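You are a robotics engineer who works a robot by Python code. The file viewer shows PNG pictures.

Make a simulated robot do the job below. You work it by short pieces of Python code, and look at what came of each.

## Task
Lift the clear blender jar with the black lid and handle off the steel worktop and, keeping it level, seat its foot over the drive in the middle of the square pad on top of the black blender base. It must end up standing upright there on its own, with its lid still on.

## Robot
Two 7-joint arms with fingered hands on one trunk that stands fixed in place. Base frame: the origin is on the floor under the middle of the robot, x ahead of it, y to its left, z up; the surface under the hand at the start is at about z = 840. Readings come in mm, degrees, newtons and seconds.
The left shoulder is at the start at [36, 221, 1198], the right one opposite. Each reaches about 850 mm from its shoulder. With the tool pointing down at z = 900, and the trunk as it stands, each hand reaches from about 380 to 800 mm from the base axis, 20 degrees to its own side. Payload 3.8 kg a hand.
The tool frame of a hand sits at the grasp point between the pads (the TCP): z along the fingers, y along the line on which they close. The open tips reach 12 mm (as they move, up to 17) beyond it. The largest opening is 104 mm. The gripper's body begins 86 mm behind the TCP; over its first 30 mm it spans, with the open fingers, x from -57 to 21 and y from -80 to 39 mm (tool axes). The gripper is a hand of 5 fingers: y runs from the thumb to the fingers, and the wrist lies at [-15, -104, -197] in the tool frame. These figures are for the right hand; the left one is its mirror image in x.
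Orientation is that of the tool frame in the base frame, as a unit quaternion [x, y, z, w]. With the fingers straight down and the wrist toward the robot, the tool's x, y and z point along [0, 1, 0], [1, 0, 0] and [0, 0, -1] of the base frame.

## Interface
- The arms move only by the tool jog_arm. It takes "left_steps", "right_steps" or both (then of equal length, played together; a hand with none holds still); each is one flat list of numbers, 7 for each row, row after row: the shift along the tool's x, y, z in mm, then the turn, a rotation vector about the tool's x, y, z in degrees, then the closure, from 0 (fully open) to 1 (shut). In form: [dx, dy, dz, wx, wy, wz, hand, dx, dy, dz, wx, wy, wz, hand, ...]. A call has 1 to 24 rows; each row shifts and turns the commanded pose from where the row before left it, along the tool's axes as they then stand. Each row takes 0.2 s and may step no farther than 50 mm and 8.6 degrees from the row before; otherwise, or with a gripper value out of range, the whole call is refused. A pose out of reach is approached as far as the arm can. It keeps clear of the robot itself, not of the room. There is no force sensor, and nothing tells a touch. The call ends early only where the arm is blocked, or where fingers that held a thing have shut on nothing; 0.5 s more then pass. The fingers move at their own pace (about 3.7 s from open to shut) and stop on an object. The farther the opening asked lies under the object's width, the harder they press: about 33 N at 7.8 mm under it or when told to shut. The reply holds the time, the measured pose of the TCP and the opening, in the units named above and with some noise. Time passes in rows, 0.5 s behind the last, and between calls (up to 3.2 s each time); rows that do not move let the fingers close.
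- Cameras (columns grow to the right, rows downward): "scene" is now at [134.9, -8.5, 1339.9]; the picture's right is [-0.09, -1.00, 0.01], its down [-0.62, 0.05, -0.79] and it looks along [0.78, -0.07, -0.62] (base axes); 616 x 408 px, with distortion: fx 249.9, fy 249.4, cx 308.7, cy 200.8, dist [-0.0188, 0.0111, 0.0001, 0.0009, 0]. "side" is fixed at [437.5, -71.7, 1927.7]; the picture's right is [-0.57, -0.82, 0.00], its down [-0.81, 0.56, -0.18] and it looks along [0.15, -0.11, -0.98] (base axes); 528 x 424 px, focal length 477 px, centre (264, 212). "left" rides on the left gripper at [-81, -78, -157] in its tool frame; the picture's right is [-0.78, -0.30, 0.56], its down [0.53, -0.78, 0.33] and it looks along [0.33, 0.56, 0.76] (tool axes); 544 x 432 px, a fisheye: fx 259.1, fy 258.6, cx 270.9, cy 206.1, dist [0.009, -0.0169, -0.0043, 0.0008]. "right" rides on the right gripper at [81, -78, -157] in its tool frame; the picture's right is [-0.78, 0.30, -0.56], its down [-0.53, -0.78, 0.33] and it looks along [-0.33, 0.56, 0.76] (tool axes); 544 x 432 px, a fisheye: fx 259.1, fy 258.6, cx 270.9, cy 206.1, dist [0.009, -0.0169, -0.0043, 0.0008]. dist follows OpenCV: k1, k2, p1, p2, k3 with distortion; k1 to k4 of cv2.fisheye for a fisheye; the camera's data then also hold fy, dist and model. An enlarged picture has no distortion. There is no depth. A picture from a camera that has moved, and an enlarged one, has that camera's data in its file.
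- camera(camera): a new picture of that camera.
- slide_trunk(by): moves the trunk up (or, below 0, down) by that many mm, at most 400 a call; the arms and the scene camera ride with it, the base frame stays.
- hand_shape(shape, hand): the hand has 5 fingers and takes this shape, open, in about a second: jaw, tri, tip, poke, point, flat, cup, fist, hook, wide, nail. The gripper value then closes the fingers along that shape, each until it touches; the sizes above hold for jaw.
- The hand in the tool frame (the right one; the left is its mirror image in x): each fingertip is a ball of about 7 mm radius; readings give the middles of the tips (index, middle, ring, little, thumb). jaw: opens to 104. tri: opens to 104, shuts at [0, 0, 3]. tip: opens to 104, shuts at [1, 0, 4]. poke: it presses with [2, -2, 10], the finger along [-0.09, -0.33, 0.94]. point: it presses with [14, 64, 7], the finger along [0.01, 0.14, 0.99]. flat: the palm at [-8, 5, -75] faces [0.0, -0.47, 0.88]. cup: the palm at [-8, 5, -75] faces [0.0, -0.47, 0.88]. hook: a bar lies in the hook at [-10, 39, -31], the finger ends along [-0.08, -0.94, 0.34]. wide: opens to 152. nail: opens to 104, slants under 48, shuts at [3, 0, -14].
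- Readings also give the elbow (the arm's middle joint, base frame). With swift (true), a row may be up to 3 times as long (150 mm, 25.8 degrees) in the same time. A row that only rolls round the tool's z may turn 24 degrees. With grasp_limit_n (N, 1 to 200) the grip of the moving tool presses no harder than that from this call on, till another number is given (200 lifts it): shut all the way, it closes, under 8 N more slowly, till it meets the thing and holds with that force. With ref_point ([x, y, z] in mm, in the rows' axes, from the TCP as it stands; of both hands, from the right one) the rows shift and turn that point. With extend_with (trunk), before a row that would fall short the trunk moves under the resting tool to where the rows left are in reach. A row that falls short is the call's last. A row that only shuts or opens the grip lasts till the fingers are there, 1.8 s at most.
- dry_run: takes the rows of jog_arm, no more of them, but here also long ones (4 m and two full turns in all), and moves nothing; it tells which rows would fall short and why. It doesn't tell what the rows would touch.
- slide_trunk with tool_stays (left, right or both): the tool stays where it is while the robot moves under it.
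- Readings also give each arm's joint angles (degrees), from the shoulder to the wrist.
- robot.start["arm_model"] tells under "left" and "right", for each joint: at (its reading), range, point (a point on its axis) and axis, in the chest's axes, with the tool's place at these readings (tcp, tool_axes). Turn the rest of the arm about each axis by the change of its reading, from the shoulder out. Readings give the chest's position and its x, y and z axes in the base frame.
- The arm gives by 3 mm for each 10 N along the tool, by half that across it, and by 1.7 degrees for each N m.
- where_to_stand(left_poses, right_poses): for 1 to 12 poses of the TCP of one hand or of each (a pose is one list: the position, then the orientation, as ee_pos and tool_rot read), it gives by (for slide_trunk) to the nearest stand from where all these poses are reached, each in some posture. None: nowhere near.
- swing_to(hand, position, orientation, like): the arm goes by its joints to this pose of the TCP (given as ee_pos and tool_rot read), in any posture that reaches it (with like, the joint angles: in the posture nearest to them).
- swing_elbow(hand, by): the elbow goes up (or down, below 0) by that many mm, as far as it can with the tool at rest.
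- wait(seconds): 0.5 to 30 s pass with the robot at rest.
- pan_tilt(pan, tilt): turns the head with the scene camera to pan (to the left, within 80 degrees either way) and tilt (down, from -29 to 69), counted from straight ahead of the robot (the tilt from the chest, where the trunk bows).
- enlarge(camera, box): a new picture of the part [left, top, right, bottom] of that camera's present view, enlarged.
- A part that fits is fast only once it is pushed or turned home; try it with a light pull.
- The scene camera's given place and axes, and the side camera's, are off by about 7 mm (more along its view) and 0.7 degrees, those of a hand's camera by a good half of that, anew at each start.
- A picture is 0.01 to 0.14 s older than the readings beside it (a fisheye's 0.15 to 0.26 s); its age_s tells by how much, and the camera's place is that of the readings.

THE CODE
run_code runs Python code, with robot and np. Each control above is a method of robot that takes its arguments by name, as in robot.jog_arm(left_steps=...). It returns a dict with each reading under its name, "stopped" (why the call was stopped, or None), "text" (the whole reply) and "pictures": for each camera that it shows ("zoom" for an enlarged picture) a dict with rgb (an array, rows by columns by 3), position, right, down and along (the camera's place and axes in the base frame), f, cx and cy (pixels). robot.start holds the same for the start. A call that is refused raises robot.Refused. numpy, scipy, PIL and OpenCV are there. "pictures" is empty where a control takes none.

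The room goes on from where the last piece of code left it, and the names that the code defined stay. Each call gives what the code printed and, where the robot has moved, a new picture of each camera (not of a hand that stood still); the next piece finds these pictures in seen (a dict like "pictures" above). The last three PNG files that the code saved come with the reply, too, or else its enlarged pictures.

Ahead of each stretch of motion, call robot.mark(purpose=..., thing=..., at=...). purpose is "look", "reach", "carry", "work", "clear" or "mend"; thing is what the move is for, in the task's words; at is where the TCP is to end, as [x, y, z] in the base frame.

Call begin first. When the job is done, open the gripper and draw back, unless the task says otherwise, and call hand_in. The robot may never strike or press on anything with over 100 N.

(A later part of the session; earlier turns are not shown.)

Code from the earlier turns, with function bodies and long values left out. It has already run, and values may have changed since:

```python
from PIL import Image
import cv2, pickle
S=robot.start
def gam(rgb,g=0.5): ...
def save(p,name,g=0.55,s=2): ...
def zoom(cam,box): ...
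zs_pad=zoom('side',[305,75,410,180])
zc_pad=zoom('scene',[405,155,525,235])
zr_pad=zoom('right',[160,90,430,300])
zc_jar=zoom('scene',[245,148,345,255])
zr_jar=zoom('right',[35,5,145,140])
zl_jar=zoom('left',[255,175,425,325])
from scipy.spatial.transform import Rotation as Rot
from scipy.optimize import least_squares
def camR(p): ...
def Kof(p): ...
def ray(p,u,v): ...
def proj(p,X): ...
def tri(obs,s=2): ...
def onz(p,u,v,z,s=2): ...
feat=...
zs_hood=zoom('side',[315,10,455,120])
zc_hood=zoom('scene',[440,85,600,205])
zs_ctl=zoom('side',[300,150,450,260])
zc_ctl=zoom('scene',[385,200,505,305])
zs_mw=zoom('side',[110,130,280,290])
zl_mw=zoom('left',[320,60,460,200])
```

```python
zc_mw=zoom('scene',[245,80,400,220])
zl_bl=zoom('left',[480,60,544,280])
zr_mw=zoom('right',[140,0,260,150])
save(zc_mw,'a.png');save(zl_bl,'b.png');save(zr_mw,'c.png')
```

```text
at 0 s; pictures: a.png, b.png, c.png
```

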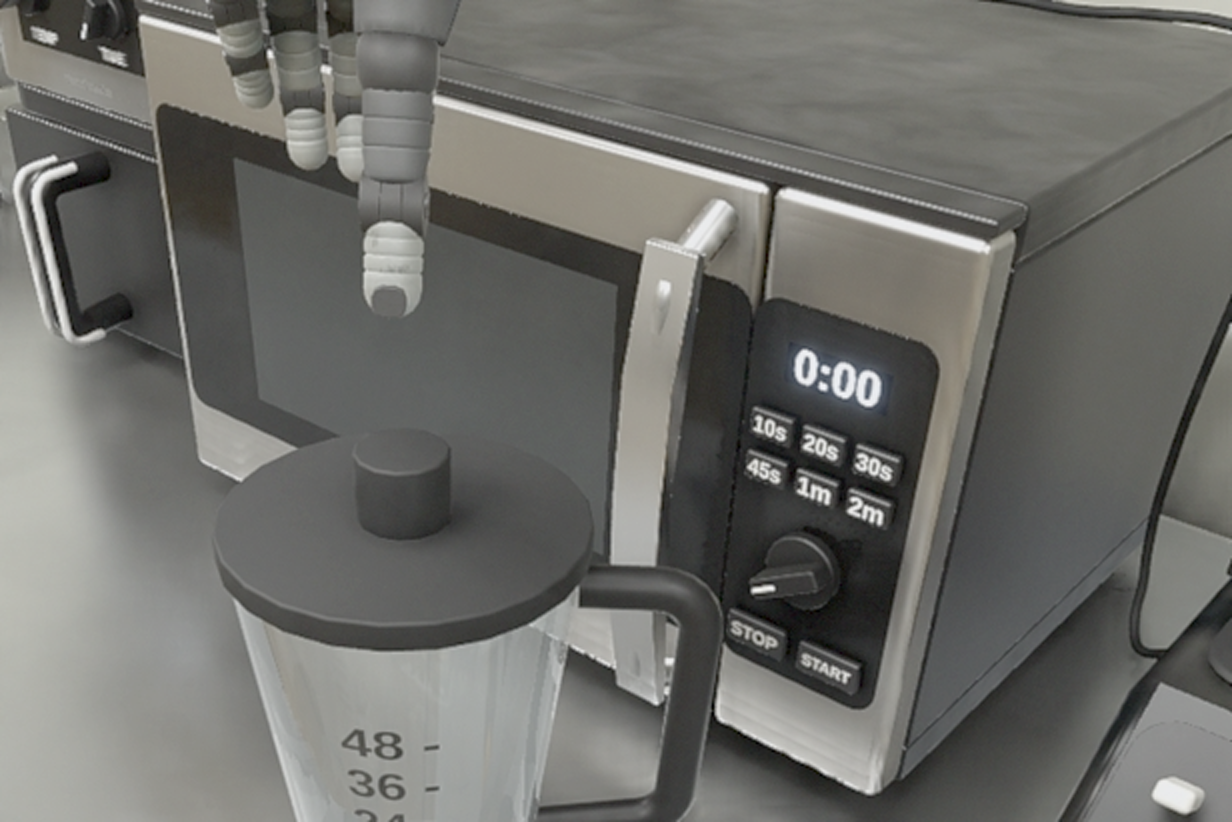

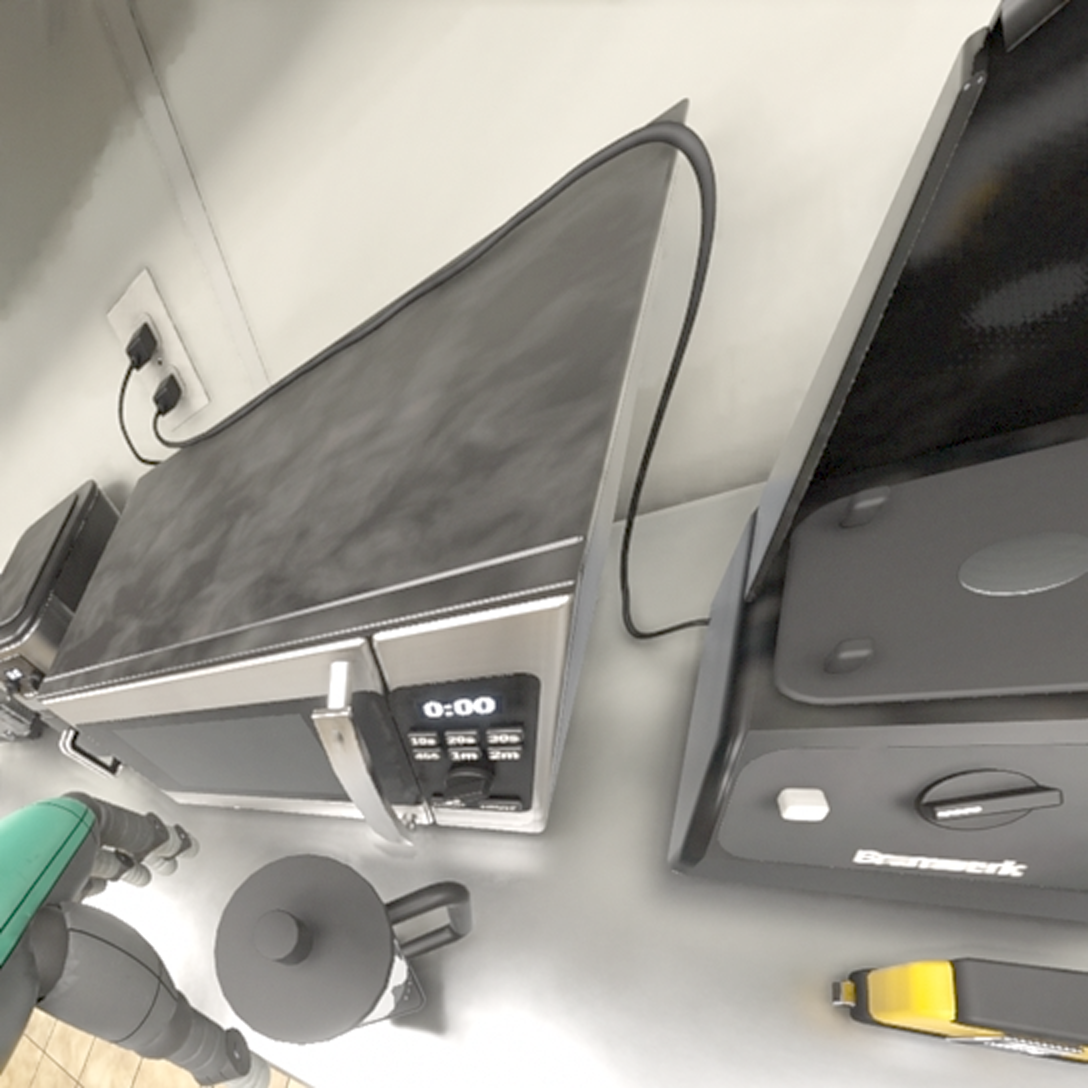

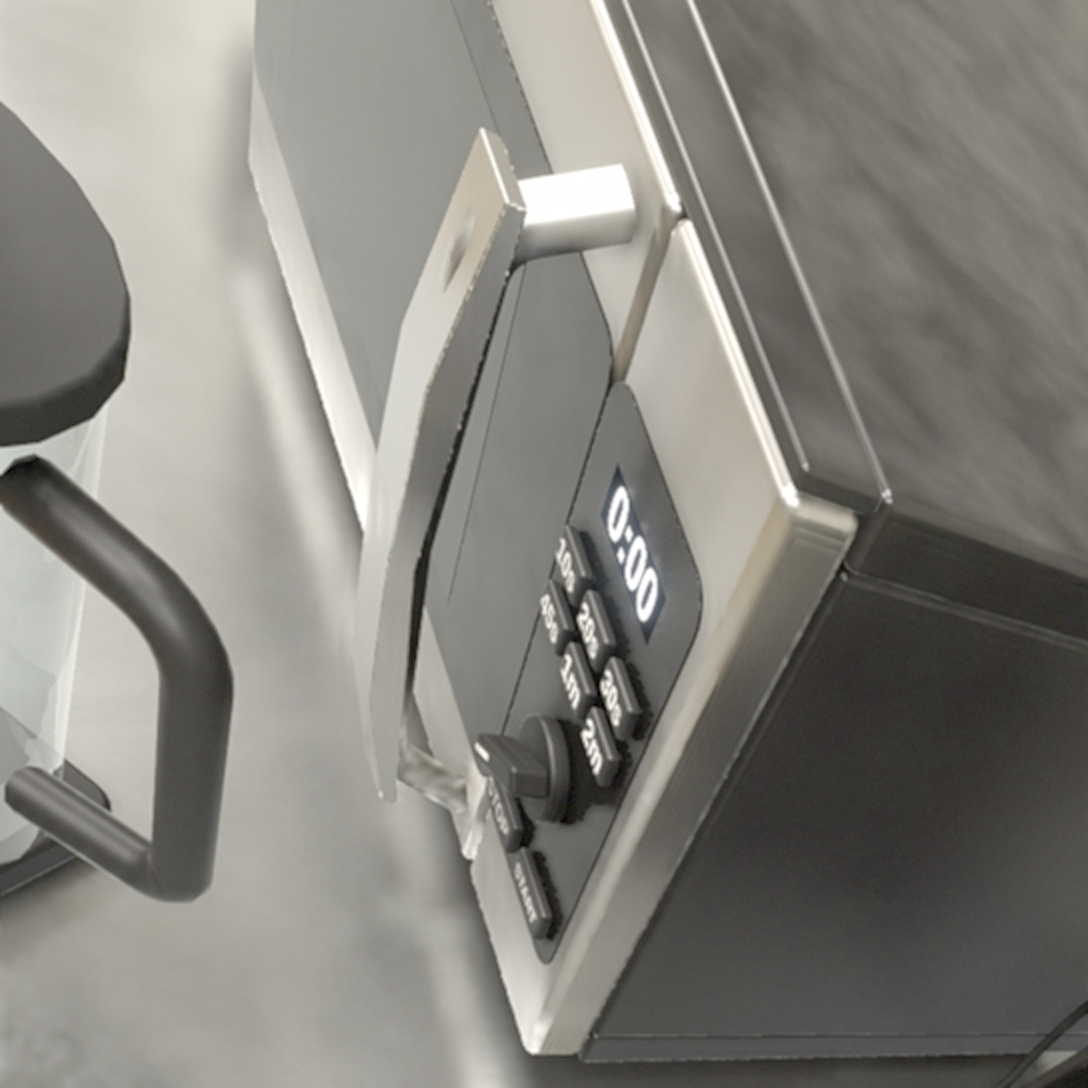

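```python
for n,v in list(globals().items()):
    if n[:3] in('zs_','zc_','zr_','zl_'): v['cam']={'s':'side','c':'scene','r':'right','l':'left'}[n[1]]
for k,v in S['pictures'].items(): v['cam']=k
feat={
'drive':[(zs_pad,535,417),(zc_pad,609,372)],
'postFL':[(zs_pad,297,561),(zc_pad,319,324),(zr_pad,361,485)],
'postFR':[(zs_pad,735,634),(zc_pad,841,520),(zr_pad,436,698)],
'postBL':[(zs_pad,360,155),(zc_pad,462,148)],
'postBR':[(zs_pad,790,225),(zc_pad,938,305),(zr_pad,585,650)],
'pulse':[(zs_ctl,523,345),(zc_ctl,823,293),(zr_pad,269,760)],
'dialmark':[(zs_ctl,304,341),(zc_ctl,575,180),(zr_pad,210,625),(zl_bl,958,812)],
'toggle':[(zs_ctl,142,302),(zc_ctl,409,120),(zr_pad,183,535),(zl_bl,803,804)],
'B':[(zs_ctl,221,415),(zc_ctl,455,282),(zr_pad,138,624),(zl_bl,853,863)],
'k':[(zs_ctl,390,443),(zc_ctl,636,369),(zr_pad,170,728),(zl_bl,1022,877)],
'panelTL':[(zs_pad,147,716),(zc_pad,111,425),(zr_pad,260,457),(zl_bl,749,729)],
'panelTR':[(zc_pad,919,755),(zr_pad,372,787)],
'knobtop':[(zc_jar,545,66),(zr_jar,580,552),(zl_jar,284,463)],
'knobbot':[(zc_jar,549,148),(zr_jar,599,624),(zl_jar,335,488)],
'start':[(zc_jar,1102,349),(zr_mw,525,893),(zl_mw,629,879)],
'colon':[(zc_mw,824,374),(zr_mw,628,537),(zl_mw,474,574),(zs_mw,709,142)],
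'mwhL':[(zc_mw,647,243),(zr_mw,481,131),(zl_mw,55,595),(zs_mw,471,158)],
'mwhR':[(zc_mw,697,256),(zr_mw,507,205),(zl_mw,163,587),(zs_mw,545,169)],
'mwknobmark':[(zc_mw,763,588),(zr_mw,482,751),(zl_mw,486,862)],
'mwwinTR':[(zc_mw,617,286),(zs_mw,400,82)],
'mwback':[(zc_hood,77,24),(zr_pad,800,119),(zl_bl,688,98)],
'wallLtop':[(zs_hood,115,258),(zc_hood,208,139),(zr_pad,737,235),(zl_bl,973,83)],
'wallLbot':[(zs_pad,180,333),(zc_pad,235,237),(zl_bl,750,600)],
'wallRbot':[(zs_pad,895,450),(zc_pad,1050,531)],
'Rthumb':[(zc_hood,965,716),(zs_ctl,917,652),(zr_pad,318,1030)],
'Rindex':[(zc_hood,490,440),(zs_ctl,584,258),(zr_pad,462,540)],
'Rmiddle':[(zc_hood,556,442),(zr_pad,508,575)],
'Rring':[(zc_hood,629,427),(zr_pad,561,602)],
'Lthumb':[(zc_mw,392,289),(zl_jar,218,960)],
'Lring':[(zc_mw,308,150)],
}
def toolT(r,h):
    return np.array(r[h+'_ee_pos'],float),Rot.from_quat(r[h+'_tool_rot'])
pR,RR=toolT(S,'right');pL,RL=toolT(S,'left')
known={'Rthumb':pR+RR.apply([0,-59,2.5]),'Rindex':pR+RR.apply([6,58,3]),'Rmiddle':pR+RR.apply([-11,59,4]),'Rring':pR+RR.apply([-27.5,59.5,0.5]),
'Lthumb':pL+RL.apply([0,-59,2.5]),'Lring':pL+RL.apply([27.5,59.5,0.5])}
cams=['scene','side','right','left']
corr={c:np.zeros(6) for c in cams}
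def fix(p,cr=None):
    c=(cr or corr)[p['cam']]; R=camR(p); R2=R@Rot.from_rotvec(np.radians(c[3:])).as_matrix()
    q=dict(p); q['position']=np.array(p['position'])+R@c[:3]; q['right'],q['down'],q['along']=R2.T; return q
names=list(feat)
X0=np.array([known[n] if n in known else tri(feat[n])[0] for n in names])
def res(x,verb=False):
    cr={c:x[6*i:6*i+6] for i,c in enumerate(cams)}; X=x[24:].reshape(-1,3); r=[]
    for c in cams:
        s=1 if c in('scene','side') else .55
        r+=list(cr[c]/(s*np.array([4,4,6,.4,.4,.4])))
    P=dict(zip(names,X))
    for n in names:
        e=[]
        for p,u,v in feat[n]:
            o,d=ray(fix(p,cr),u/2,v/2); w=P[n]-o; w=w-d*(d@w)
            r+=list(w/(1.2 if n in known or n.startswith(('post','wall','knobbot')) else .5)); e.append(np.linalg.norm(w))
        if n in known: r+=list((P[n]-known[n])/1.5)
        if verb: print(n,P[n],np.array(e),(P[n]-known[n]) if n in known else '')
    zz=np.array([P[n][2] for n in names if n.startswith('post')]); r+=list((zz-zz.mean())/.3)
    r+=[(P['panelTL'][2]-P['panelTR'][2])/.2,(P['B'][2]-P['k'][2])/.2,(P['wallLbot'][2]-P['wallRbot'][2])/.3]
    return np.array(r)
sol=least_squares(res,np.r_[np.zeros(24),X0.ravel()],loss='soft_l1')
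res(sol.x,True)
corr={c:sol.x[6*i:6*i+6] for i,c in enumerate(cams)}
P=dict(zip(names,sol.x[24:].reshape(-1,3)))
for c in cams: print(c,np.round(corr[c],2).tolist())
```

```text
drive [ 629.2 -450.3  962.5] [0.1 0.1] 
postFL [ 629.7 -369.1  978.9] [0.8 1.  1.3] 
postFR [ 548.7 -449.8  978.9] [1.  0.7 2.2] 
postBL [ 710.9 -450.1  978.9] [0.2 0.3] 
postBR [ 629.5 -530.5  978.8] [0.7 0.9 2.7] 
pulse [ 493.9 -397.1  936.3] [0.2 0.1 0.2] 
dialmark [ 532.3 -340.3  947.2] [0.2 0.1 0.1 0.1] 
toggle [ 570.7 -309.7  938.5] [0.1 0.2 0.2 0.4] 
B [ 532.  -316.   906.9] [0.2 0.3 0.6 0.6] 
k [ 494.5 -353.9  906.9] [0.1 0.3 0.3 0.4] 
panelTL [ 623.1 -319.9  956.3] [0.7 0.3 0.4 0.7] 
panelTR [ 498.9 -443.5  956.3] [0.7 0.7] 
knobtop [ 616.6    2.7 1079.9] [0.2 0.2 0.3] 
knobbot [ 616.5    2.7 1054.6] [0.4 0.5 0.2] 
start [ 677.3 -188.8  930.6] [0.3 0.3 0.2] 
colon [ 700.  -174.  1067.4] [0.2 0.9 0.4 0.2] 
mwhL [ 726.9  -99.6 1114.5] [0.3 0.1 0.3 0.1] 
mwhR [ 709.1 -117.6 1114.8] [0.4 0.4 0.2 0.3] 
mwknobmark [ 686.7 -156.4  969.3] [0. 0. 0.] 
mwwinTR [ 778.6  -95.6 1075.4] [0. 0.] 
mwback [ 909.7 -466.3 1143.7] [0.1 0.1 0. ] 
wallLtop [ 749.9 -434.9 1142.5] [0.3 0.1 0.4 0.3] 
wallLbot [ 704.  -389.2  957.3] [0.5 0.3 0.8] 
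wallRbot [ 568.  -525.2  957.3] [0.  0.1] 
Rthumb [ 370.8 -357.2 1153.4] [0.7 0.5 0.6] [-0.1  0.1  0.9]
Rindex [ 489.6 -351.3 1152. ] [0.4 0.7 0.2] [ 1.7 -0.  -0.2]
Rmiddle [ 489.4 -368.1 1151.2] [0.3 0.5] [0.4 0.2 0. ]
Rring [ 489.6 -384.7 1154.7] [0.5 0.7] [0.2 0.1 0. ]
Lthumb [ 526.9    1.8 1175.8] [0.5 1.1] [-1.3  0.1  0.6]
Lring [ 646.7   29.6 1177.2] [0.3] [-0.   0.4 -0. ]
scene [-3.24, 3.49, 10.7, 0.19, -0.27, -0.68]
side [1.02, -0.29, -1.85, 0.37, -0.09, 0.21]
right [-0.2, 1.83, -0.49, -0.31, -0.07, -0.08]
left [7.4, -0.39, 0.83, 0.07, 0.02, 0.47]
at 0 s; pictures: none, as the robot has not moved
```

```python
C=np.array([616.6,2.7])
c,r_,l=fix(zc_jar),fix(zr_jar),fix(zl_jar)
def axd(p,u,v,C=C):
    o,d=ray(p,u/2,v/2); t=((C-o[:2])@d[:2])/(d[:2]@d[:2]); X=o+t*d; return X,np.linalg.norm(X[:2]-C)
for uv in [(327,265),(380,462),(438,665),(776,270),(740,465),(703,660),(298,180),(797,165)]: print('sil',uv,*axd(c,*uv))
for z in (838,840,842,856,858,860):
    print(z,'scene bottom edge',onz(c,450,770,z),onz(c,670,779,z),'top edge',onz(c,450,741,z),onz(c,670,750,z))
    print('   left',onz(l,600,760,z),onz(l,750,716,z),onz(l,776,668,z),onz(l,730,565,z))
print('corner',*tri([(c,691,743),(l,769,693),(r_,692,1033)]))
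print('blade',*tri([(c,569,633),(r_,683,945)]))
print('hd top corner',*tri([(c,918,262),(l,880,328),(r_,833,900),(fix(zs_mw),724,492)]))
print('hd bot corner',*tri([(c,893,535),(r_,830,1010),(l,900,445)]))
print('hd bot root',*tri([(c,728,556),(r_,754,970)]))
print('hd top root',*tri([(c,782,243),(r_,754,811)]))
for u,v in [(268,575),(322,582),(700,648),(757,657)]: print('post side',onz(fix(zs_pad),u,v,970))
```

```text
sil (327, 265) [ 606.3   67.7 1023.5] 65.8016057876106
sil (380, 462) [608.5  59.9 947.8] 57.753754432369796
sil (438, 665) [611.2  49.1 854.3] 46.699740623963805
sil (776, 270) [ 608.7  -62.5 1015.3] 65.68705808656678
sil (740, 465) [610.9 -53.6 939. ] 56.565979858295485
sil (703, 660) [613.1 -42.6 849. ] 45.43878639734344
sil (298, 180) [ 604.9   72.3 1052.8] 70.53778276323662
sil (797, 165) [ 607.4  -67.2 1051.8] 70.49527199876006
838 scene bottom edge [577.9  45.  838. ] [569.2 -28.6 838. ] top edge [590.9  45.4 838. ] [582.1 -29.3 838. ]
   left [573.8  26.  838. ] [567.3 -23.4 838. ] [576.6 -38.1 838. ] [610.5 -42.9 838. ]
840 scene bottom edge [576.1  44.8 840. ] [567.5 -28.5 840. ] top edge [589.1  45.2 840. ] [580.3 -29.2 840. ]
   left [573.6  25.5 840. ] [567.  -23.7 840. ] [576.4 -38.2 840. ] [610.1 -43.1 840. ]
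842 scene bottom edge [574.3  44.6 842. ] [565.8 -28.4 842. ] top edge [587.2  45.  842. ] [578.5 -29.1 842. ]
   left [573.3  25.1 842. ] [566.8 -23.9 842. ] [576.1 -38.4 842. ] [609.6 -43.2 842. ]
856 scene bottom edge [561.9  43.1 856. ] [553.6 -27.7 856. ] top edge [574.5  43.6 856. ] [566.  -28.4 856. ]
   left [571.4  22.  856. ] [565.1 -25.6 856. ] [574.1 -39.7 856. ] [606.7 -44.4 856. ]
858 scene bottom edge [560.2  42.9 858. ] [551.9 -27.7 858. ] top edge [572.6  43.4 858. ] [564.2 -28.3 858. ]
   left [571.1  21.5 858. ] [564.8 -25.9 858. ] [573.8 -39.9 858. ] [606.3 -44.6 858. ]
860 scene bottom edge [558.4  42.7 860. ] [550.1 -27.6 860. ] top edge [570.8  43.2 860. ] [562.4 -28.2 860. ]
   left [570.9  21.1 860. ] [564.6 -26.1 860. ] [573.5 -40.1 860. ] [605.9 -44.7 860. ]
corner [569.6 -35.2 854.8] [0.4 1.5 1.1]
blade [618.3   4.4 861.8] [1.5 1.5]
hd top corner [ 601.2 -107.4 1019.1] [4.3 1.7 2.2 1.8]
hd bot corner [ 603.  -103.1  916.3] [2.2 3.  0.9]
hd bot root [610.3 -50.3 900.3] [0.1 0.1]
hd top root [ 608.   -63.5 1026.3] [0.9 0.9]
post side [ 632.9 -364.2  970. ]
post side [ 623.3 -374.6  970. ]
post side [ 552.6 -444.3  970. ]
post side [ 542.2 -455.   970. ]
at 0 s; pictures: none, as the robot has not moved
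```

```python
def rsq(h,r,z,n=6):
    pts=[]
    for k,(sx,sy) in enumerate([(1,1),(-1,1),(-1,-1),(1,-1)]):
        for a in np.linspace(k*90,k*90+90,n): pts.append([sx*(h-r)+r*np.cos(np.radians(a)),sy*(h-r)+r*np.sin(np.radians(a)),z])
    return np.array(pts+[pts[0]])
def circ(r,z,n=48):
    a=np.linspace(0,2*np.pi,n+1); return np.c_[r*np.cos(a),r*np.sin(a),np.full(n+1,z)]
def rbody(h): return 45.9+ (h-12)*0.1185
JAR=[rsq(45.5,9,0),rsq(45.5,9,15),circ(70.5,214.6),circ(70.5,205),circ(17.3,214.6),circ(17.3,240),circ(rbody(125),125),
     np.array([[0,-53,60],[0,-98,68],[0,-110,82],[0,-113,168],[0,-100,183],[0,-67,186]])]
def Rz(a): return Rot.from_euler('z',a,degrees=True)
def dens(L,k=6):
    L=np.array(L,float); return np.vstack([np.linspace(a,b,k,endpoint=False) for a,b in zip(L[:-1],L[1:])]+[L[-1:]])
def overlay(p,lines,name,g=0.55,s=2,col=(255,0,0)):
    im=cv2.resize(gam(p['rgb'],g),None,fx=s,fy=s,interpolation=cv2.INTER_CUBIC); q=fix(p)
    for L in lines:
        cc=col
        if isinstance(L,tuple): L,cc=L
        uv=proj(q,dens(L))*s
        if np.abs(uv).max()<1e5: cv2.polylines(im,[(uv*16).astype(np.int32)],False,cc,1,cv2.LINE_AA,4)
    Image.fromarray(im).save(name)
def jarlines(pos,R): return [R.apply(L)+pos for L in JAR]
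J0=np.array([616.6,2.7,840.]); yaw0=-7.0
for p,n in((zc_jar,'a.png'),(zr_jar,'b.png'),(zl_jar,'c.png')): overlay(p,jarlines(J0,Rz(yaw0)),n)
```

```text
at 0 s; pictures: a.png, b.png, c.png
```

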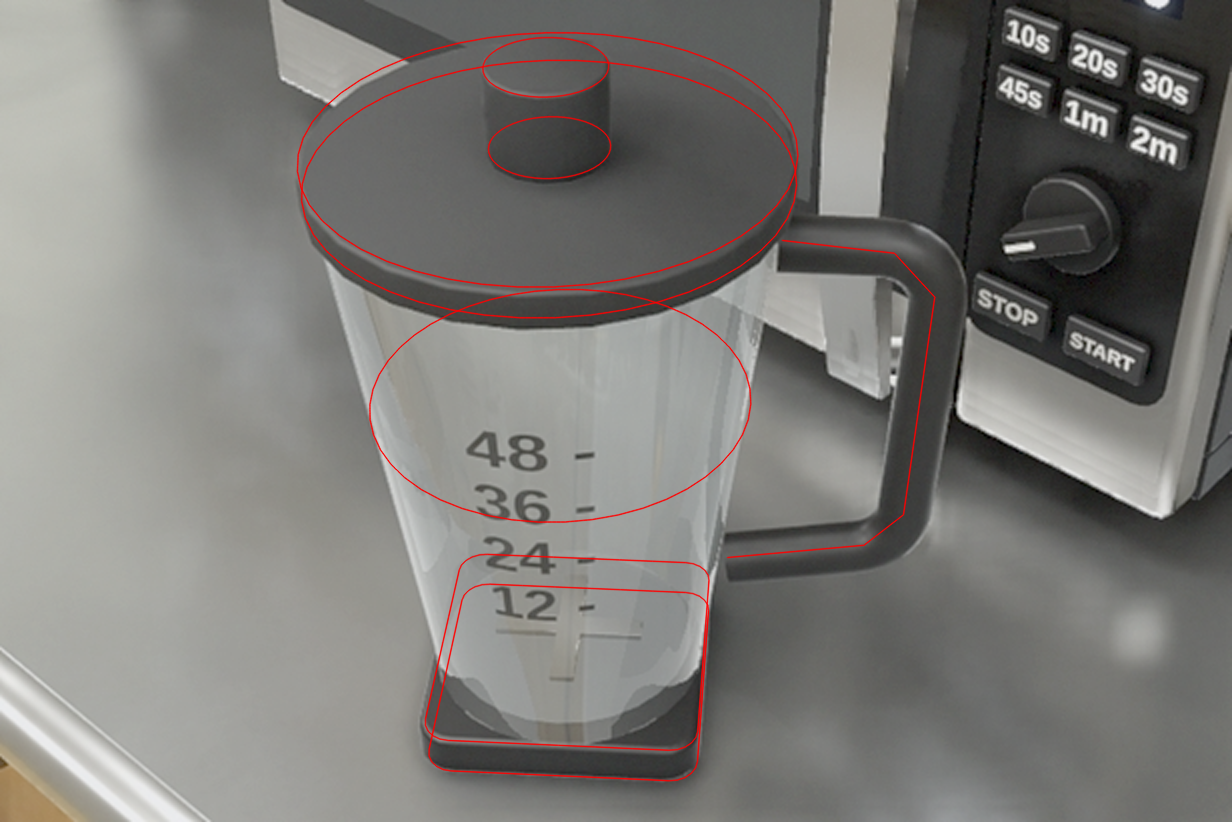

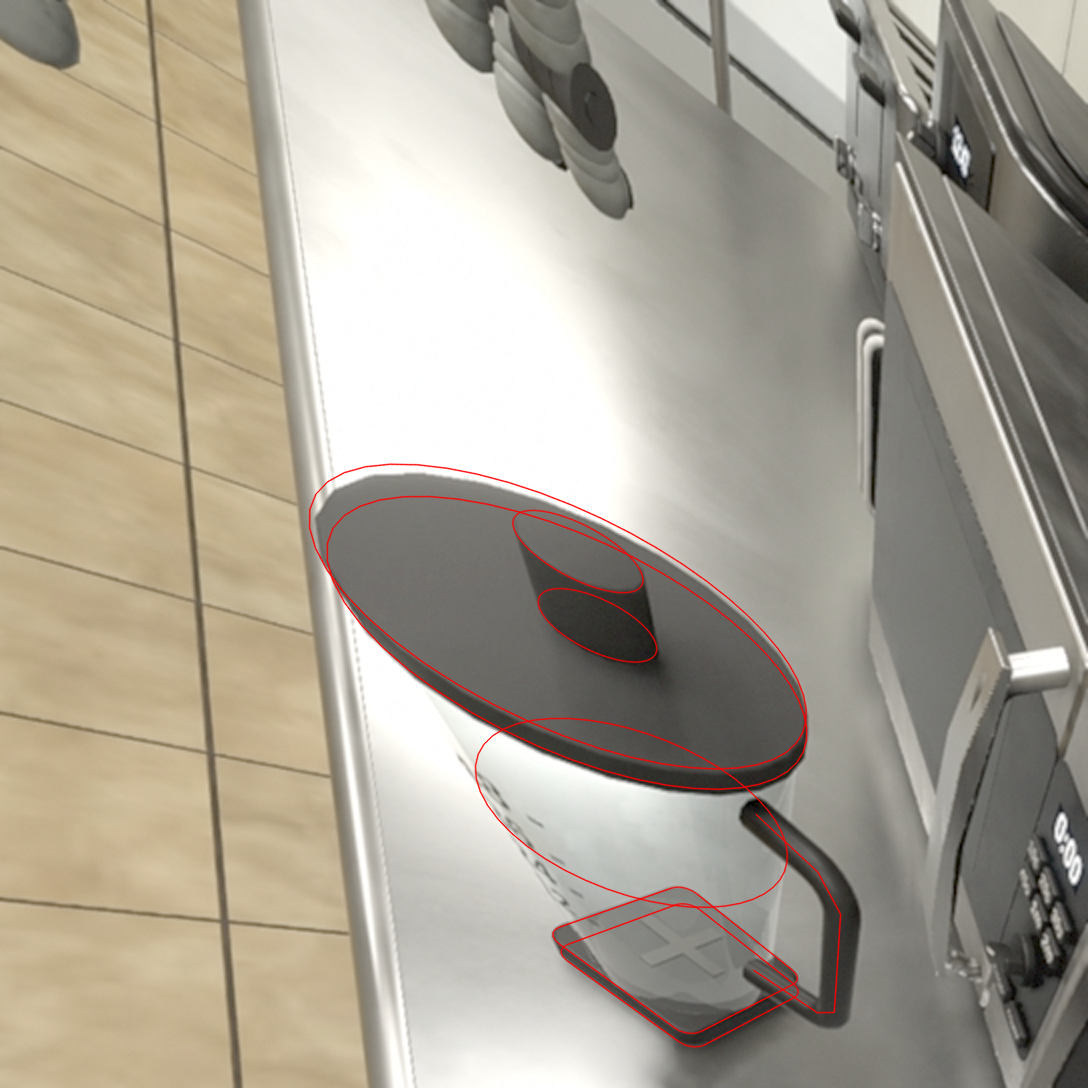

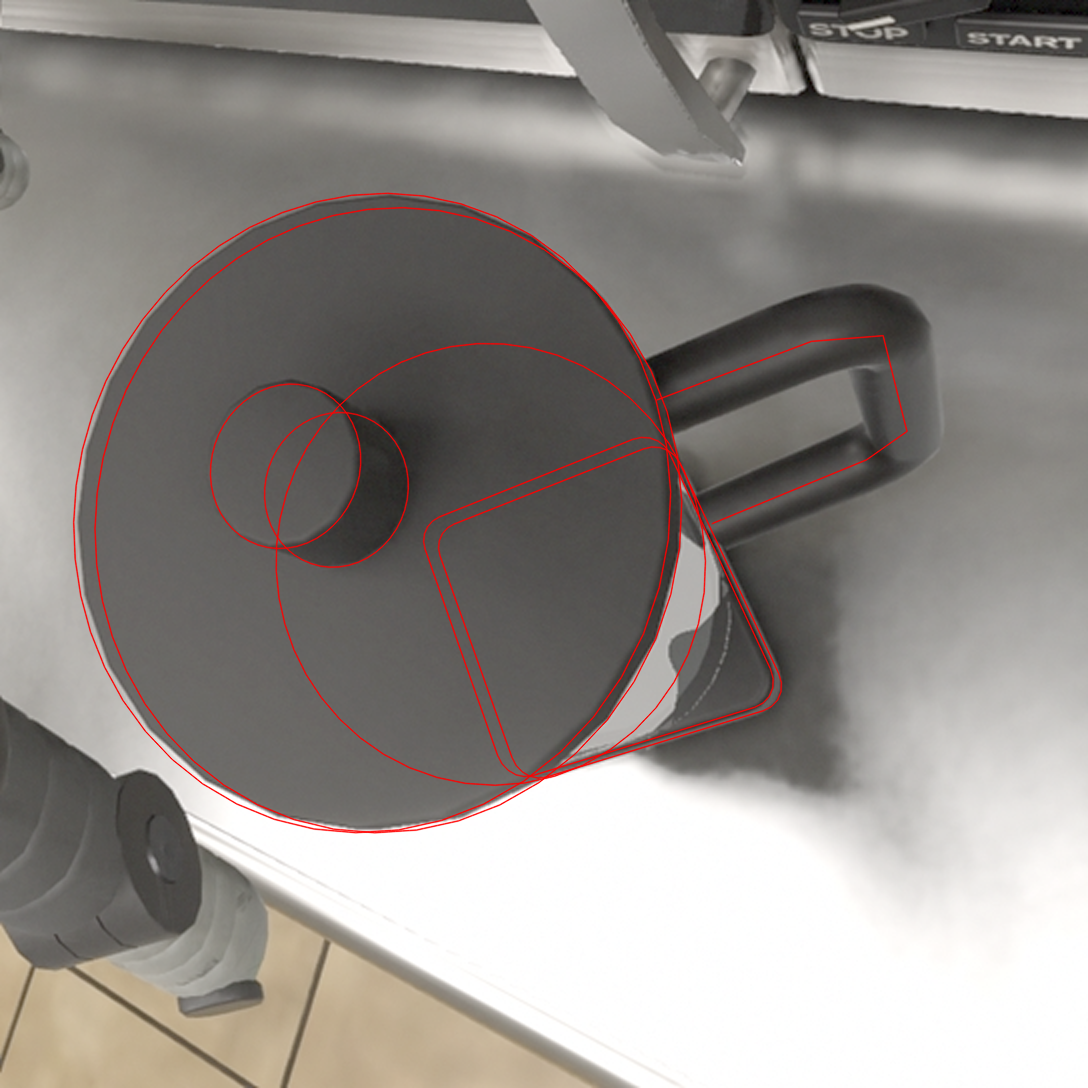

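```python
JAR[0]=rsq(46,9,0);JAR[1]=rsq(46,9,15);JAR[2]=circ(70.5,211);JAR[3]=circ(70.5,201.5)
PAD=np.array([629.5,-450.1,962.]); RP=Rz(-45)
def topad(X): return RP.inv().apply(X-PAD)
print('back corner',topad(onz(fix(zs_hood),694,603,957)))
X,e=tri([(fix(zs_hood),345,145),(fix(zc_hood),405,82),(fix(zr_pad),853,288)]);print('bar knee',topad(X),e)
X,e=tri([(fix(zs_hood),143,168),(fix(zc_hood),238,118),(fix(zr_pad),770,240)]);print('bar end',topad(X),e)
print('bar front',topad(onz(fix(zs_hood),540,226,X[2])))
print('mw corner',tri([(fix(zc_mw),1000,245),(fix(zr_mw),795,505),(fix(zl_mw),848,240)]))
def Rtool(az):
    z=np.array([np.cos(np.radians(az)),np.sin(np.radians(az)),0]);x=np.array([0,0,1.]);return Rot.from_matrix(np.c_[x,np.cross(z,x),z])
def rows_from(p,R,poses):
    out=[]
    for q,Q,g in poses:
        out+=list(R.inv().apply(q-p))+list(np.degrees((R.inv()*Q).as_rotvec()))+[g]; p,R=np.array(q,float),Q
    return [float(v) for v in out]
cmd=[pR.copy(),RR]
for dl in (0,12):
    Rg=Rtool(-7+dl); G=J0+[0,0,130]+Rg.apply([0,0,6]); Rd=Rtool(-45+dl); D=PAD+[0,0,130]+Rd.apply([0,0,6])
    poses=[(G-Rg.apply([0,0,105]),Rg,0),(G,Rg,0),(G+[0,0,40],Rg,0),(np.array([520,-150,1060.]),Rtool(-20+dl),0),(D+[0,0,35]-RP.apply([150,0,0]),Rd,0),(D+[0,0,35],Rd,0),(D,Rd,0),(D-Rd.apply([0,0,130]),Rd,0)]
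    print(dl,robot.dry_run(right_steps=rows_from(*cmd,poses))['text'])
```

```text
back corner [107.4 -93.7  -5. ]
bar knee [ 95.8  48.  206.9] [0.7 2.3 1.8]
bar end [ 96.7  92.7 184. ] [0.3 0.1 0.3]
bar front [ 97.8  -2.5 184. ]
mw corner (array([ 661.7, -220. , 1135.1]), array([2.4, 0.2, 2.4]))
0 right hand would fall short: row 1, 2, 3 (row 1: joint 4 at its end (1 is at the shoulder); short by 299.0 mm and 88.0 degrees; another posture of the arm reaches the last pose; with extend_with the robot looks for a place from which the rows are in reach)
right fingertips at the last pose, as now bent (base frame): [[503.0, -405.0, 1099.0], [503.0, -406.0, 1082.0], [500.0, -404.0, 1065.0], [488.0, -389.0, 1050.0], [585.0, -322.0, 1093.0]]
12 right hand would fall short: row 1, 2 (row 1: joint 4 at its end (1 is at the shoulder); short by 268.0 mm and 77.0 degrees; another posture of the arm reaches the last pose; with extend_with the robot looks for a place from which the rows are in reach)
right fingertips at the last pose, as now bent (base frame): [[496.0, -432.0, 1099.0], [497.0, -434.0, 1082.0], [493.0, -432.0, 1065.0], [478.0, -420.0, 1050.0], [559.0, -334.0, 1093.0]]
at 0 s; pictures: scene, side
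```

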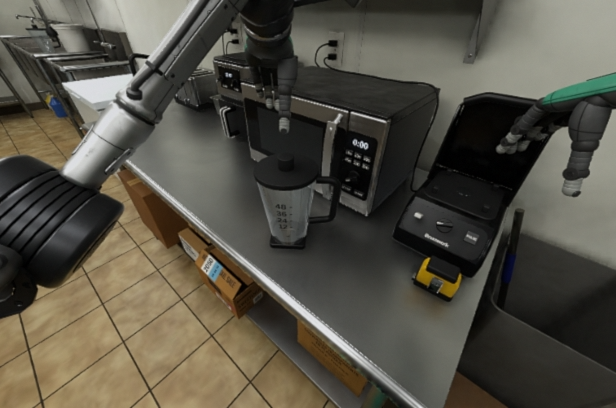

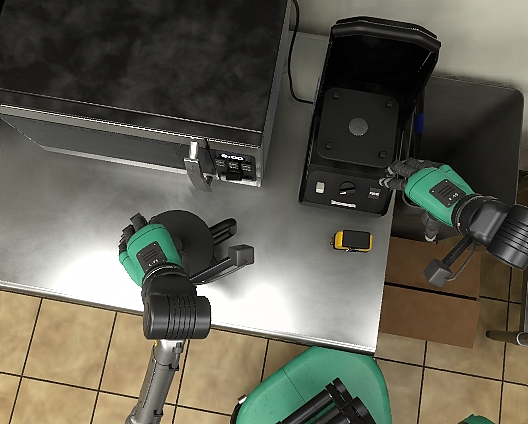

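```python
AM=S['arm_model']
CP=np.array(S['chest position']);CA=np.array(S['chest axes']).T
def fk(q,h='right',CP=CP,CA=CA):
    m=AM[h];R=np.eye(3);t=np.zeros(3);pts=[]
    for i in range(7):
        p=np.array(m['point'][i]);a=np.array(m['axis'][i]);a=a/np.linalg.norm(a)
        pts.append(R@p+t)
        Ri=Rot.from_rotvec(a*np.radians(q[i]-m['at'][i])).as_matrix()
        t=R@(p-Ri@p)+t;R=R@Ri
    tcp=R@np.array(m['tcp'])+t;TR=R@np.array(m['tool_axes']).T
    return CA@tcp+CP,Rot.from_matrix(CA@TR),np.array(pts)@CA.T+CP
q0=np.array(S['right_joint angles']);print(fk(q0)[0],fk(q0)[2])
print('wrist in tool',RR.inv().apply(fk(q0)[2][5]-fk(q0)[0]))
lim=np.array(AM['right']['range'])
def ik(p,R,qs,w=0.02,h='right',qref=None):
    qref=qs if qref is None else qref
    def f(q):
        a,B,_=fk(q,h);return np.r_[a-p,3*np.degrees((B*R.inv()).as_rotvec()),w*(q-qref)]
    s=least_squares(f,np.clip(qs,lim[:,0]+1,lim[:,1]-1),bounds=(lim[:,0],lim[:,1]),max_nfev=60);return s.x,np.linalg.norm(s.fun[:6])
rng=np.random.default_rng(0)
for dl in (0,12):
    Rg=Rtool(-7+dl); G=J0+[0,0,130]+Rg.apply([0,0,6]); Rd=Rtool(-45+dl); D=PAD+[0,0,130]+Rd.apply([0,0,6])
    for nm,(p,R) in dict(pre=(G-Rg.apply([0,0,90]),Rg),G=(G,Rg),D=(D,Rd)).items():
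        print(dl,nm)
        for k in range(10):
            q,e=ik(p,R,rng.uniform(lim[:,0],lim[:,1]),w=0.003)
            if e<1: print('  ',q,'elbow',fk(q)[2][3],'wrist',fk(q)[2][5])
```

```text
[ 431.1 -356.5 1155.1] [[  37.1 -152.1 1197.6]
 [  37.1 -221.2 1197.6]
 [  27.  -304.8 1221.4]
 [  31.  -500.5 1287.2]
 [ 133.2 -476.  1316.4]
 [ 326.8 -371.4 1352.5]
 [ 359.9 -371.5 1308.6]]
wrist in tool [ -14.6 -104.  -197.5]
0 pre
   [ 44.9  -5.7 -75.   72.1 126.9 115.    0.5] elbow [ 226.7 -163.5  981.2] wrist [350.1 140.6 955.1]
0 G
   [  61.   -10.2  -84.6   50.4  -29.7 -106.3 -167. ] elbow [ 272.2 -140.5 1041.7] wrist [439.4 129.6 954.9]
   [ 38.4 -22.  -39.3  50.4  95.9  87.7   0.9] elbow [200.6 -94.4 989.6] wrist [439.4 129.6 955.1]
0 D
   [ 45.9  -1.7   5.8  69.  -90.9 -77.7 160.1] elbow [ 249.9 -215.6  995.7] wrist [ 568.  -241.  1076.9]
   [ 112.4  -19.6  147.    69.   116.5  -63.  -137.9] elbow [ 312.2 -138.3 1257.1] wrist [ 567.9 -241.  1077. ]
   [  50.6  -17.    28.3   69.  -114.9  -63.7  163.5] elbow [ 257.3 -149.4 1017.5] wrist [ 568.  -241.  1076.9]
   [  56.7   29.4  -43.5   69.   -41.9 -104.6  171.7] elbow [ 257.4 -346.9 1050. ] wrist [ 568.  -241.  1076.9]
   [  94.9   36.9 -111.3   69.  -164.   111.3   21.6] elbow [ 287.2 -374.2 1185.6] wrist [ 568.1 -241.  1077. ]
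12 pre
   [ 11.  -12.  -42.3  88.8 -91.8 -74.8 168.3] elbow [  87.5 -140.9  919.9] wrist [327.2  82.1 954.9]
   [  7.2 -16.4 -38.   88.8  82.2  69.7 -11.2] elbow [  70.2 -121.2  923.8] wrist [327.3  82.2 955.1]
   [ 43.8   7.5 -77.8  88.8 128.9 107.1  -1. ] elbow [ 225.  -230.3  972.4] wrist [327.3  82.2 955.1]
   [ 29.5   2.3 -62.6  88.9 -68.  -95.4 172. ] elbow [ 170.3 -206.7  936.5] wrist [327.2  82.1 954.9]
   [  56.6    8.7  -91.5   88.9  -34.8 -115.  -172. ] elbow [ 265.9 -235.9 1014.5] wrist [327.2  82.1 954.9]
   [ 15.3  -7.8 -47.   88.8  94.2  80.1 -11.6] elbow [ 107.1 -160.1  919.3] wrist [327.3  82.2 955.1]
12 G
   [ 23.4 -22.8 -28.   67.9  82.   65.4  -5.5] elbow [144.6 -95.1 955.5] wrist [416.9  90.  955.1]
   [  87.2   -6.6 -125.6   67.9 -164.   104.    36.3] elbow [ 319.2 -163.7 1140.7] wrist [416.9  90.  955. ]
   [ 48.5  -1.1 -70.1  67.9 130.   93.5   2.6] elbow [ 244.4 -187.9  992.6] wrist [416.9  90.  955.1]
   [ 26.9 -17.6 -35.2  67.9  91.   70.9  -5.9] elbow [ 160.5 -116.5  952.8] wrist [416.9  90.  955.1]
   [  87.2   -6.6 -125.6   67.9 -164.   104.    36.3] elbow [ 319.2 -163.7 1140.7] wrist [416.9  90.  955. ]
12 D
   [  41.6  -15.7   23.7   82.8 -100.3  -51.4  153. ] elbow [ 227.6 -153.4  985. ] wrist [ 525.9 -258.4 1076.9]
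   [  97.9   45.9 -114.1   82.8   10.8 -104.4 -157.5] elbow [ 260. -412. 1196.] wrist [ 525.8 -258.4 1076.9]
   [ 42.9 -18.3  27.   82.8  76.   48.8 -26.3] elbow [ 230.1 -142.   991.2] wrist [ 525.9 -258.4 1077.1]
   [ 45.8 -23.   33.6  82.8  68.6  44.2 -24.3] elbow [ 234.9 -122.2 1004.9] wrist [ 525.9 -258.4 1077.1]
   [ 51.7  39.2 -44.9  82.8 -35.1 -97.8 172. ] elbow [ 225.2 -389.6 1048.1] wrist [ 525.9 -258.4 1076.9]
   [  41.7  -16.    24.    82.8 -100.7  -51.1  153. ] elbow [ 227.9 -152.   985.7] wrist [ 525.9 -258.4 1076.9]
   [  45.8  -23.    33.6   82.8 -111.4  -44.2  155.7] elbow [ 234.9 -122.2 1004.8] wrist [ 525.9 -258.4 1076.9]
   [ 53.8  40.7 -48.5  82.8 147.6  98.9  -6.4] elbow [ 227.  -394.8 1056.5] wrist [ 525.9 -258.4 1077.1]
   [ -62.9  147.    33.    82.7 -143.8   97.3   38.9] elbow [ 281.6 -366.6 1269.4] wrist [ 525.9 -258.4 1077. ]
at 0 s; pictures: none, as the robot has not moved
```

```python
HP=np.array([[6,88,-12],[-28,88,-15],[-50,85,-35],[0,-86,-12],[81,-78,-157],[105,-78,-157],[-58,0,-100],[0,60,-80],[0,0,0]])
def sweep(qa,qb,n=11):
    for t in np.linspace(0,1,n):
        p,R,pts=fk(qa+(qb-qa)*t);H=R.apply(HP)+p
        dj=np.linalg.norm(H[:,:2]-J0[:2],axis=1).min()
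        dh=np.linalg.norm(H[:,:2]-[602,-110],axis=1).min()
        dl_=np.linalg.norm(H-known['Lthumb'],axis=1).min()
        print(round(t,1),'tcp',p,'idx',H[0],'th',H[3],'cam',H[4],'jar %.0f handle %.0f Lthumb %.0f'%(dj,dh,dl_))
for dl in (10,):
    Rg=Rtool(-7+dl); G=J0+[0,0,133]+Rg.apply([0,0,6])
    pre=G-Rg.apply([0,0,105])
    qp,e=ik(pre,Rg,np.array([22,-3,-55,89,103,88,-10.]));print(qp,e,fk(qp)[2][3])
    sweep(q0,qp)
```

```text
[ 21.   -3.3 -55.5  89.6 101.2  91.  -11.1] 0.0004768840875068442 [ 132.2 -180.   923.1]
0.0 tcp [ 431.1 -356.5 1155.1] idx [ 519.1 -350.7 1167.1] th [ 345.1 -356.3 1167.2] cam [ 353.4 -275.5 1312.3] jar 366 handle 255 Lthumb 337
0.1 tcp [ 482.7 -314.5 1130.8] idx [ 566.6 -304.1 1158.9] th [ 396.7 -325.7 1127.5] cam [ 373.3 -288.1 1287.7] jar 311 handle 197 Lthumb 309
0.2 tcp [ 526.8 -274.7 1116.3] idx [ 604.1 -269.6 1160.2] th [ 443.4 -287.2 1095.5] cam [ 392.2 -293.9 1253.5] jar 273 handle 160 Lthumb 282
0.3 tcp [ 563.1 -240.8 1106. ] idx [ 632.5 -248.9 1161.2] th [ 484.2 -245.2 1070.1] cam [ 408.8 -288.8 1211.7] jar 249 handle 136 Lthumb 255
0.4 tcp [ 591.4 -212.5 1094.4] idx [ 651.9 -238.7 1154.2] th [ 518.2 -202.1 1049. ] cam [ 421.5 -270.  1166. ] jar 217 handle 103 Lthumb 238
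0.5 tcp [ 610.5 -187.2 1077.8] idx [ 661.3 -232.5 1135.2] th [ 544.  -158.6 1029.9] cam [ 429.  -236.6 1121.3] jar 177 handle 76 Lthumb 217
0.6 tcp [ 618.8 -161.  1055.4] idx [ 659.1 -223.1 1104.8] th [ 560.1 -114.3 1011.7] cam [ 429.8 -189.5 1082.5] jar 130 handle 42 Lthumb 203
0.7 tcp [ 614.7 -130.1 1029.2] idx [ 643.4 -205.3 1067.2] th [565.  -67.9 994.5] cam [ 423.1 -131.3 1053.8] jar 87 handle 24 Lthumb 196
0.8 tcp [ 596.6  -92.9 1003.5] idx [ 613.3 -176.5 1029.2] th [557.2 -19.  980.5] cam [ 408.6  -66.  1038.5] jar 63 handle 18 Lthumb 181
0.9 tcp [564.1 -49.5 983.2] idx [ 568.6 -137.2  997.8] th [535.9  31.9 972.3] cam [ 386.3    1.8 1038.4] jar 74 handle 43 Lthumb 184
1.0 tcp [517.7  -2.5 973. ] idx [510.4 -91.  979. ] th [501.3  82.8 973. ] cam [ 356.9   67.2 1054. ] jar 99 handle 94 Lthumb 203
at 0 s; pictures: none, as the robot has not moved
```

```python
SPH=np.array([[6,84,-14,10],[-28,84,-16,10],[-45,80,-35,10],[6,65,-50,14],[-35,65,-55,14],[0,-84,-14,10],[0,-60,-55,15],[81,-78,-157,32],[-15,20,-90,35],[-15,-30,-125,40],[-15,-104,-197,55]],float)
def boxd(X,lo,hi): return np.linalg.norm(np.maximum(np.maximum(np.array(lo)-X,X-np.array(hi)),0),axis=1)
def segd(X,a,b):
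    a,b=np.array(a,float),np.array(b,float);t=np.clip((X-a)@(b-a)/((b-a)@(b-a)),0,1);return np.linalg.norm(X-a-t[:,None]*(b-a),axis=1)
mwc=topad(np.array([660,-222,1143.]));print(mwc)
Lpts=fk(np.array(S['left_joint angles']),'left')[2]
def clear(X,r,jar=True):
    U=topad(X);d={}
    if jar:
        d['jar']=np.hypot(np.maximum(np.linalg.norm(X[:,:2]-J0[:2],axis=1)-68,0),np.maximum(X[:,2]-1070,0))
        d['handle']=segd(X,[603,-108,910],[603,-108,1020])-10
    d['mw']=boxd(U,[mwc[0]-5,mwc[1]-5,-130],[500,800,185])
    d['mwh']=segd(X,[712,-103,890],[712,-103,1115])-20
    d['base']=boxd(U,[-175,-105,-130],[130,105,20]);d['hood']=boxd(U,[40,-105,0],[130,105,220])
    d['table']=X[:,2]-840
    d['left']=np.minimum.reduce([boxd(X,[520,-22,1165],[665,60,1330]),segd(X,Lpts[5],Lpts[3])-55,segd(X,Lpts[1],Lpts[3])-65,np.linalg.norm(X-[508,-78,1336],axis=1)-35])
    return {k:(v-r).min() for k,v in d.items()}
def handclear(p,R,jar=True): return clear(R.apply(SPH[:,:3])+p,SPH[:,3],jar)
dl=10;Rg=Rtool(-7+dl);G=J0+[0,0,133]+Rg.apply([0,0,6]);pre=G-Rg.apply([0,0,110])
qp,e=ik(pre,Rg,np.array([22,-3,-55,89,103,88,-10.]))
ts=np.linspace(0,1,17)
def jp(x,t): return q0+(qp-q0)*t+4*t*(1-t)*(x[:7]+x[7:]*(2*t-1))
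def cost(x):
    r=list(x*0.25);ps=[];
    for t in ts:
        q=jp(x,t);p,R,pts=fk(q);ps.append(p);c=handclear(p,R)
        need=60 if t<0.8 else 40
        r+=[max(0,need-v) for v in c.values()];r+=[max(0,q[3]-134)*3]
        mid=np.linspace(pts[3],pts[5],5);r+=[max(0,205-np.linalg.norm(mid[:,:2]-[-20,0],axis=1).min())]
    ps=np.array(ps);return np.r_[r,0.3*np.diff(ps,axis=0).ravel()]
so=least_squares(cost,np.r_[-15,0,0,20,0,0,0,np.zeros(7)],max_nfev=40)
for t in ts:
    q=jp(so.x,t);p,R,pts=fk(q);c=handclear(p,R);k=min(c,key=c.get);print(round(t,2),q,p,'elb',pts[3],k,round(c[k]))
poses=[(*fk(jp(so.x,t))[:2],0) for t in np.linspace(0,1,17)[1:]]
Rd=Rtool(-45+dl); D=PAD+[0,0,133]+Rd.apply([0,0,6])
rest=[(G,Rg,0),(G+[0,0,40],Rg,0),(np.array([520,-150,1060.]),Rtool(-20+dl),0),(D+[0,0,35]-RP.apply([150,0,0]),Rd,0),(D+[0,0,35],Rd,0),(D,Rd,0),(D-Rd.apply([0,0,130]),Rd,0)]
r=robot.dry_run(right_steps=rows_from(*cmd,poses+rest));print(r['text']);print(r.keys())
```

```text
[-139.7  182.9  181. ]
0.0 [ 28.3 107.2  -3.  120.3  96.4 -66.9  30.8] [ 431.1 -356.5 1155.1] elb [  31.  -500.5 1287.2] hood 148
0.06 [ 27.8 109.2  -6.3 121.3 100.4 -56.3  27.8] [ 443.8 -332.6 1147.5] elb [  28.5 -497.9 1294.7] mw 152
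0.12 [ 27.2 109.4 -10.1 122.5 103.6 -45.7  24.8] [ 455.8 -307.7 1135.3] elb [  29.5 -498.2 1294. ] mw 128
0.19 [ 26.5 108.  -14.3 123.7 106.  -35.   21.7] [ 466.7 -282.2 1121.1] elb [  33.6 -501.1 1285.6] mw 108
0.25 [ 25.7 105.1 -18.9 124.8 107.7 -24.4  18.6] [ 476.2 -256.6 1106.7] elb [  40.1 -505.6 1269.8] mw 96
0.31 [ 24.8 100.7 -23.7 125.7 108.8 -13.8  15.5] [ 484.3 -231.5 1093.5] elb [  48.4 -510.2 1246.8] mw 83
0.38 [ 23.8  95.1 -28.6 126.3 109.4  -3.2  12.4] [ 491.2 -207.3 1082.1] elb [  58.  -513.2 1217.2] mw 75
0.44 [ 22.9  88.4 -33.4 126.5 109.5   7.2   9.4] [ 497.  -184.7 1072.4] elb [  68.2 -512.5 1181.7] mw 72
0.5 [ 22.1  80.6 -38.1 126.2 109.2  17.5   6.5] [ 502.1 -164.  1063.7] elb [  78.6 -506.2 1141.4] mw 72
0.56 [ 21.3  71.9 -42.5 125.2 108.6  27.7   3.6] [ 506.6 -145.  1055.2] elb [  88.5 -492.5 1098.3] mw 75
0.62 [ 20.6  62.5 -46.6 123.5 107.7  37.6   0.9] [ 510.4 -127.2 1046.1] elb [  97.7 -470.2 1054.7] base 77
0.69 [ 20.   52.4 -50.1 120.9 106.7  47.3  -1.6] [ 513.7 -109.6 1035.8] elb [ 105.8 -438.7 1013.1] base 69
0.75 [ 19.6  41.9 -53.  117.2 105.5  56.8  -4. ] [ 516.1  -91.2 1024.4] elb [ 112.6 -398.4  976.3] table 59
0.81 [ 19.4  30.9 -55.1 112.5 104.2  65.9  -6.2] [ 517.6  -71.3 1012.2] elb [ 118.3 -350.3  947. ] table 50
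0.88 [ 19.5  19.7 -56.4 106.5 103.   74.8  -8.2] [518.  -49.8 999.6] elb [ 123.  -296.4  927.3] table 48
0.94 [ 19.8   8.4 -56.7  99.3 101.8  83.3  -9.9] [516.7 -26.8 986.7] elb [ 126.6 -239.1  918.7] table 53
1.0 [ 20.4  -3.  -55.9  90.5 100.8  91.4 -11.4] [512.7  -2.7 973. ] elb [ 129.2 -181.5  921.9] table 63
every row is in reach
right fingertips at the last pose, as now bent (base frame): [[497.0, -428.0, 1102.0], [497.0, -429.0, 1085.0], [494.0, -427.0, 1068.0], [480.0, -414.0, 1053.0], [564.0, -331.0, 1096.0]]
dict_keys(['stopped', 'text', 'every row is in reach', 'right fingertips at the last pose, as now bent (base frame)', 'pictures'])
at 0 s; pictures: scene, side
```

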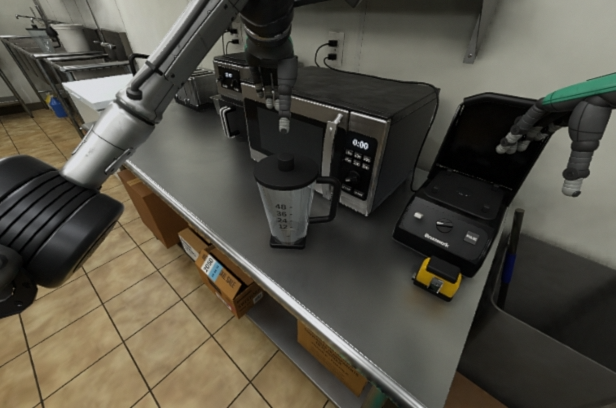

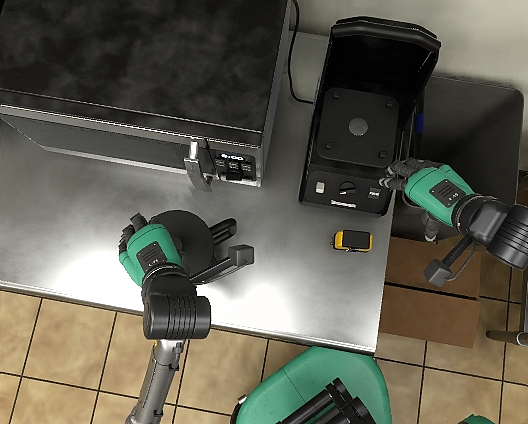

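```python
from scipy.spatial.transform import Slerp
def resample(ps,Rs,mm=40,deg=8.2):
    ps=np.array(ps);w=np.r_[0,np.cumsum(np.maximum(np.linalg.norm(np.diff(ps,axis=0),axis=1)/mm,np.degrees((Rs[:-1].inv()*Rs[1:]).magnitude())/deg))]
    n=int(np.ceil(w[-1]));u=np.linspace(0,w[-1],n+1)[1:];u[-1]=w[-1];sl=Slerp(w,Rs)
    return [(np.array([np.interp(x,w,ps[:,i]) for i in range(3)]),sl(x)) for x in u]
tt=np.linspace(0,1,101);F=[fk(jp(so.x,t)) for t in tt]
path=resample([f[0] for f in F],Rot.concatenate([f[1] for f in F]));path[-1]=(pre,Rg)
poses=[(p,R,0) for p,R in path];print(len(poses))
print(np.array(rows_from(*cmd,poses)).reshape(-1,7))
ax=np.array([0,0.6,0.8])
for a in (70,-70):
    Q=Rg*Rot.from_rotvec(ax*np.radians(a));w=np.array([-15,-104,-197.]);pp=G+Rg.apply(w)-Q.apply(w)
    print(a,robot.dry_run(right_steps=rows_from(*cmd,poses+[(G,Rg,0),(pp,Q,0)]))['text'].split('\n')[0])
print(robot.dry_run(right_steps=rows_from(*cmd,(poses+[rest[0]]+rest[2:])[:24]))['text'].split('\n')[0])
```

```text
19
[[ 26.7  14.9   8.6  -3.8   4.7  -5.2   0. ]
 [ 23.2  13.4  15.6  -4.1   5.6  -4.2   0. ]
 [ 19.6  11.7  19.3  -4.4   6.1  -3.1   0. ]
 [ 16.3   9.4  20.9  -4.8   6.3  -2.    0. ]
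 [ 13.4   7.   21.1  -5.2   6.2  -0.9   0. ]
 [ 10.8   4.6  20.5  -5.5   6.    0.    0. ]
 [  8.5   2.3  19.6  -5.8   5.6   0.9   0. ]
 [  6.4   0.1  18.4  -6.1   5.1   1.7   0. ]
 [  4.4  -2.   17.2  -6.3   4.5   2.4   0. ]
 [  2.5  -4.1  15.9  -6.5   3.8   3.    0. ]
 [  0.6  -6.2  14.7  -6.6   3.1   3.6   0. ]
 [ -1.1  -8.3  13.6  -6.7   2.3   4.    0. ]
 [ -2.7 -10.5  12.4  -6.8   1.5   4.3   0. ]
 [ -4.  -12.8  11.1  -6.8   0.6   4.4   0. ]
 [ -5.3 -14.9   9.6  -6.8  -0.3   4.4   0. ]
 [ -6.3 -16.9   7.7  -6.8  -1.3   4.3   0. ]
 [ -7.3 -18.5   5.4  -6.7  -2.2   4.    0. ]
 [ -8.4 -19.5   2.6  -6.6  -3.1   3.5   0. ]
 [ -9.8 -19.8  -0.9  -6.4  -4.    2.9   0. ]]
70 every row is in reach
-70 every row is in reach
every row is in reach
at 0 s; pictures: scene, side
```

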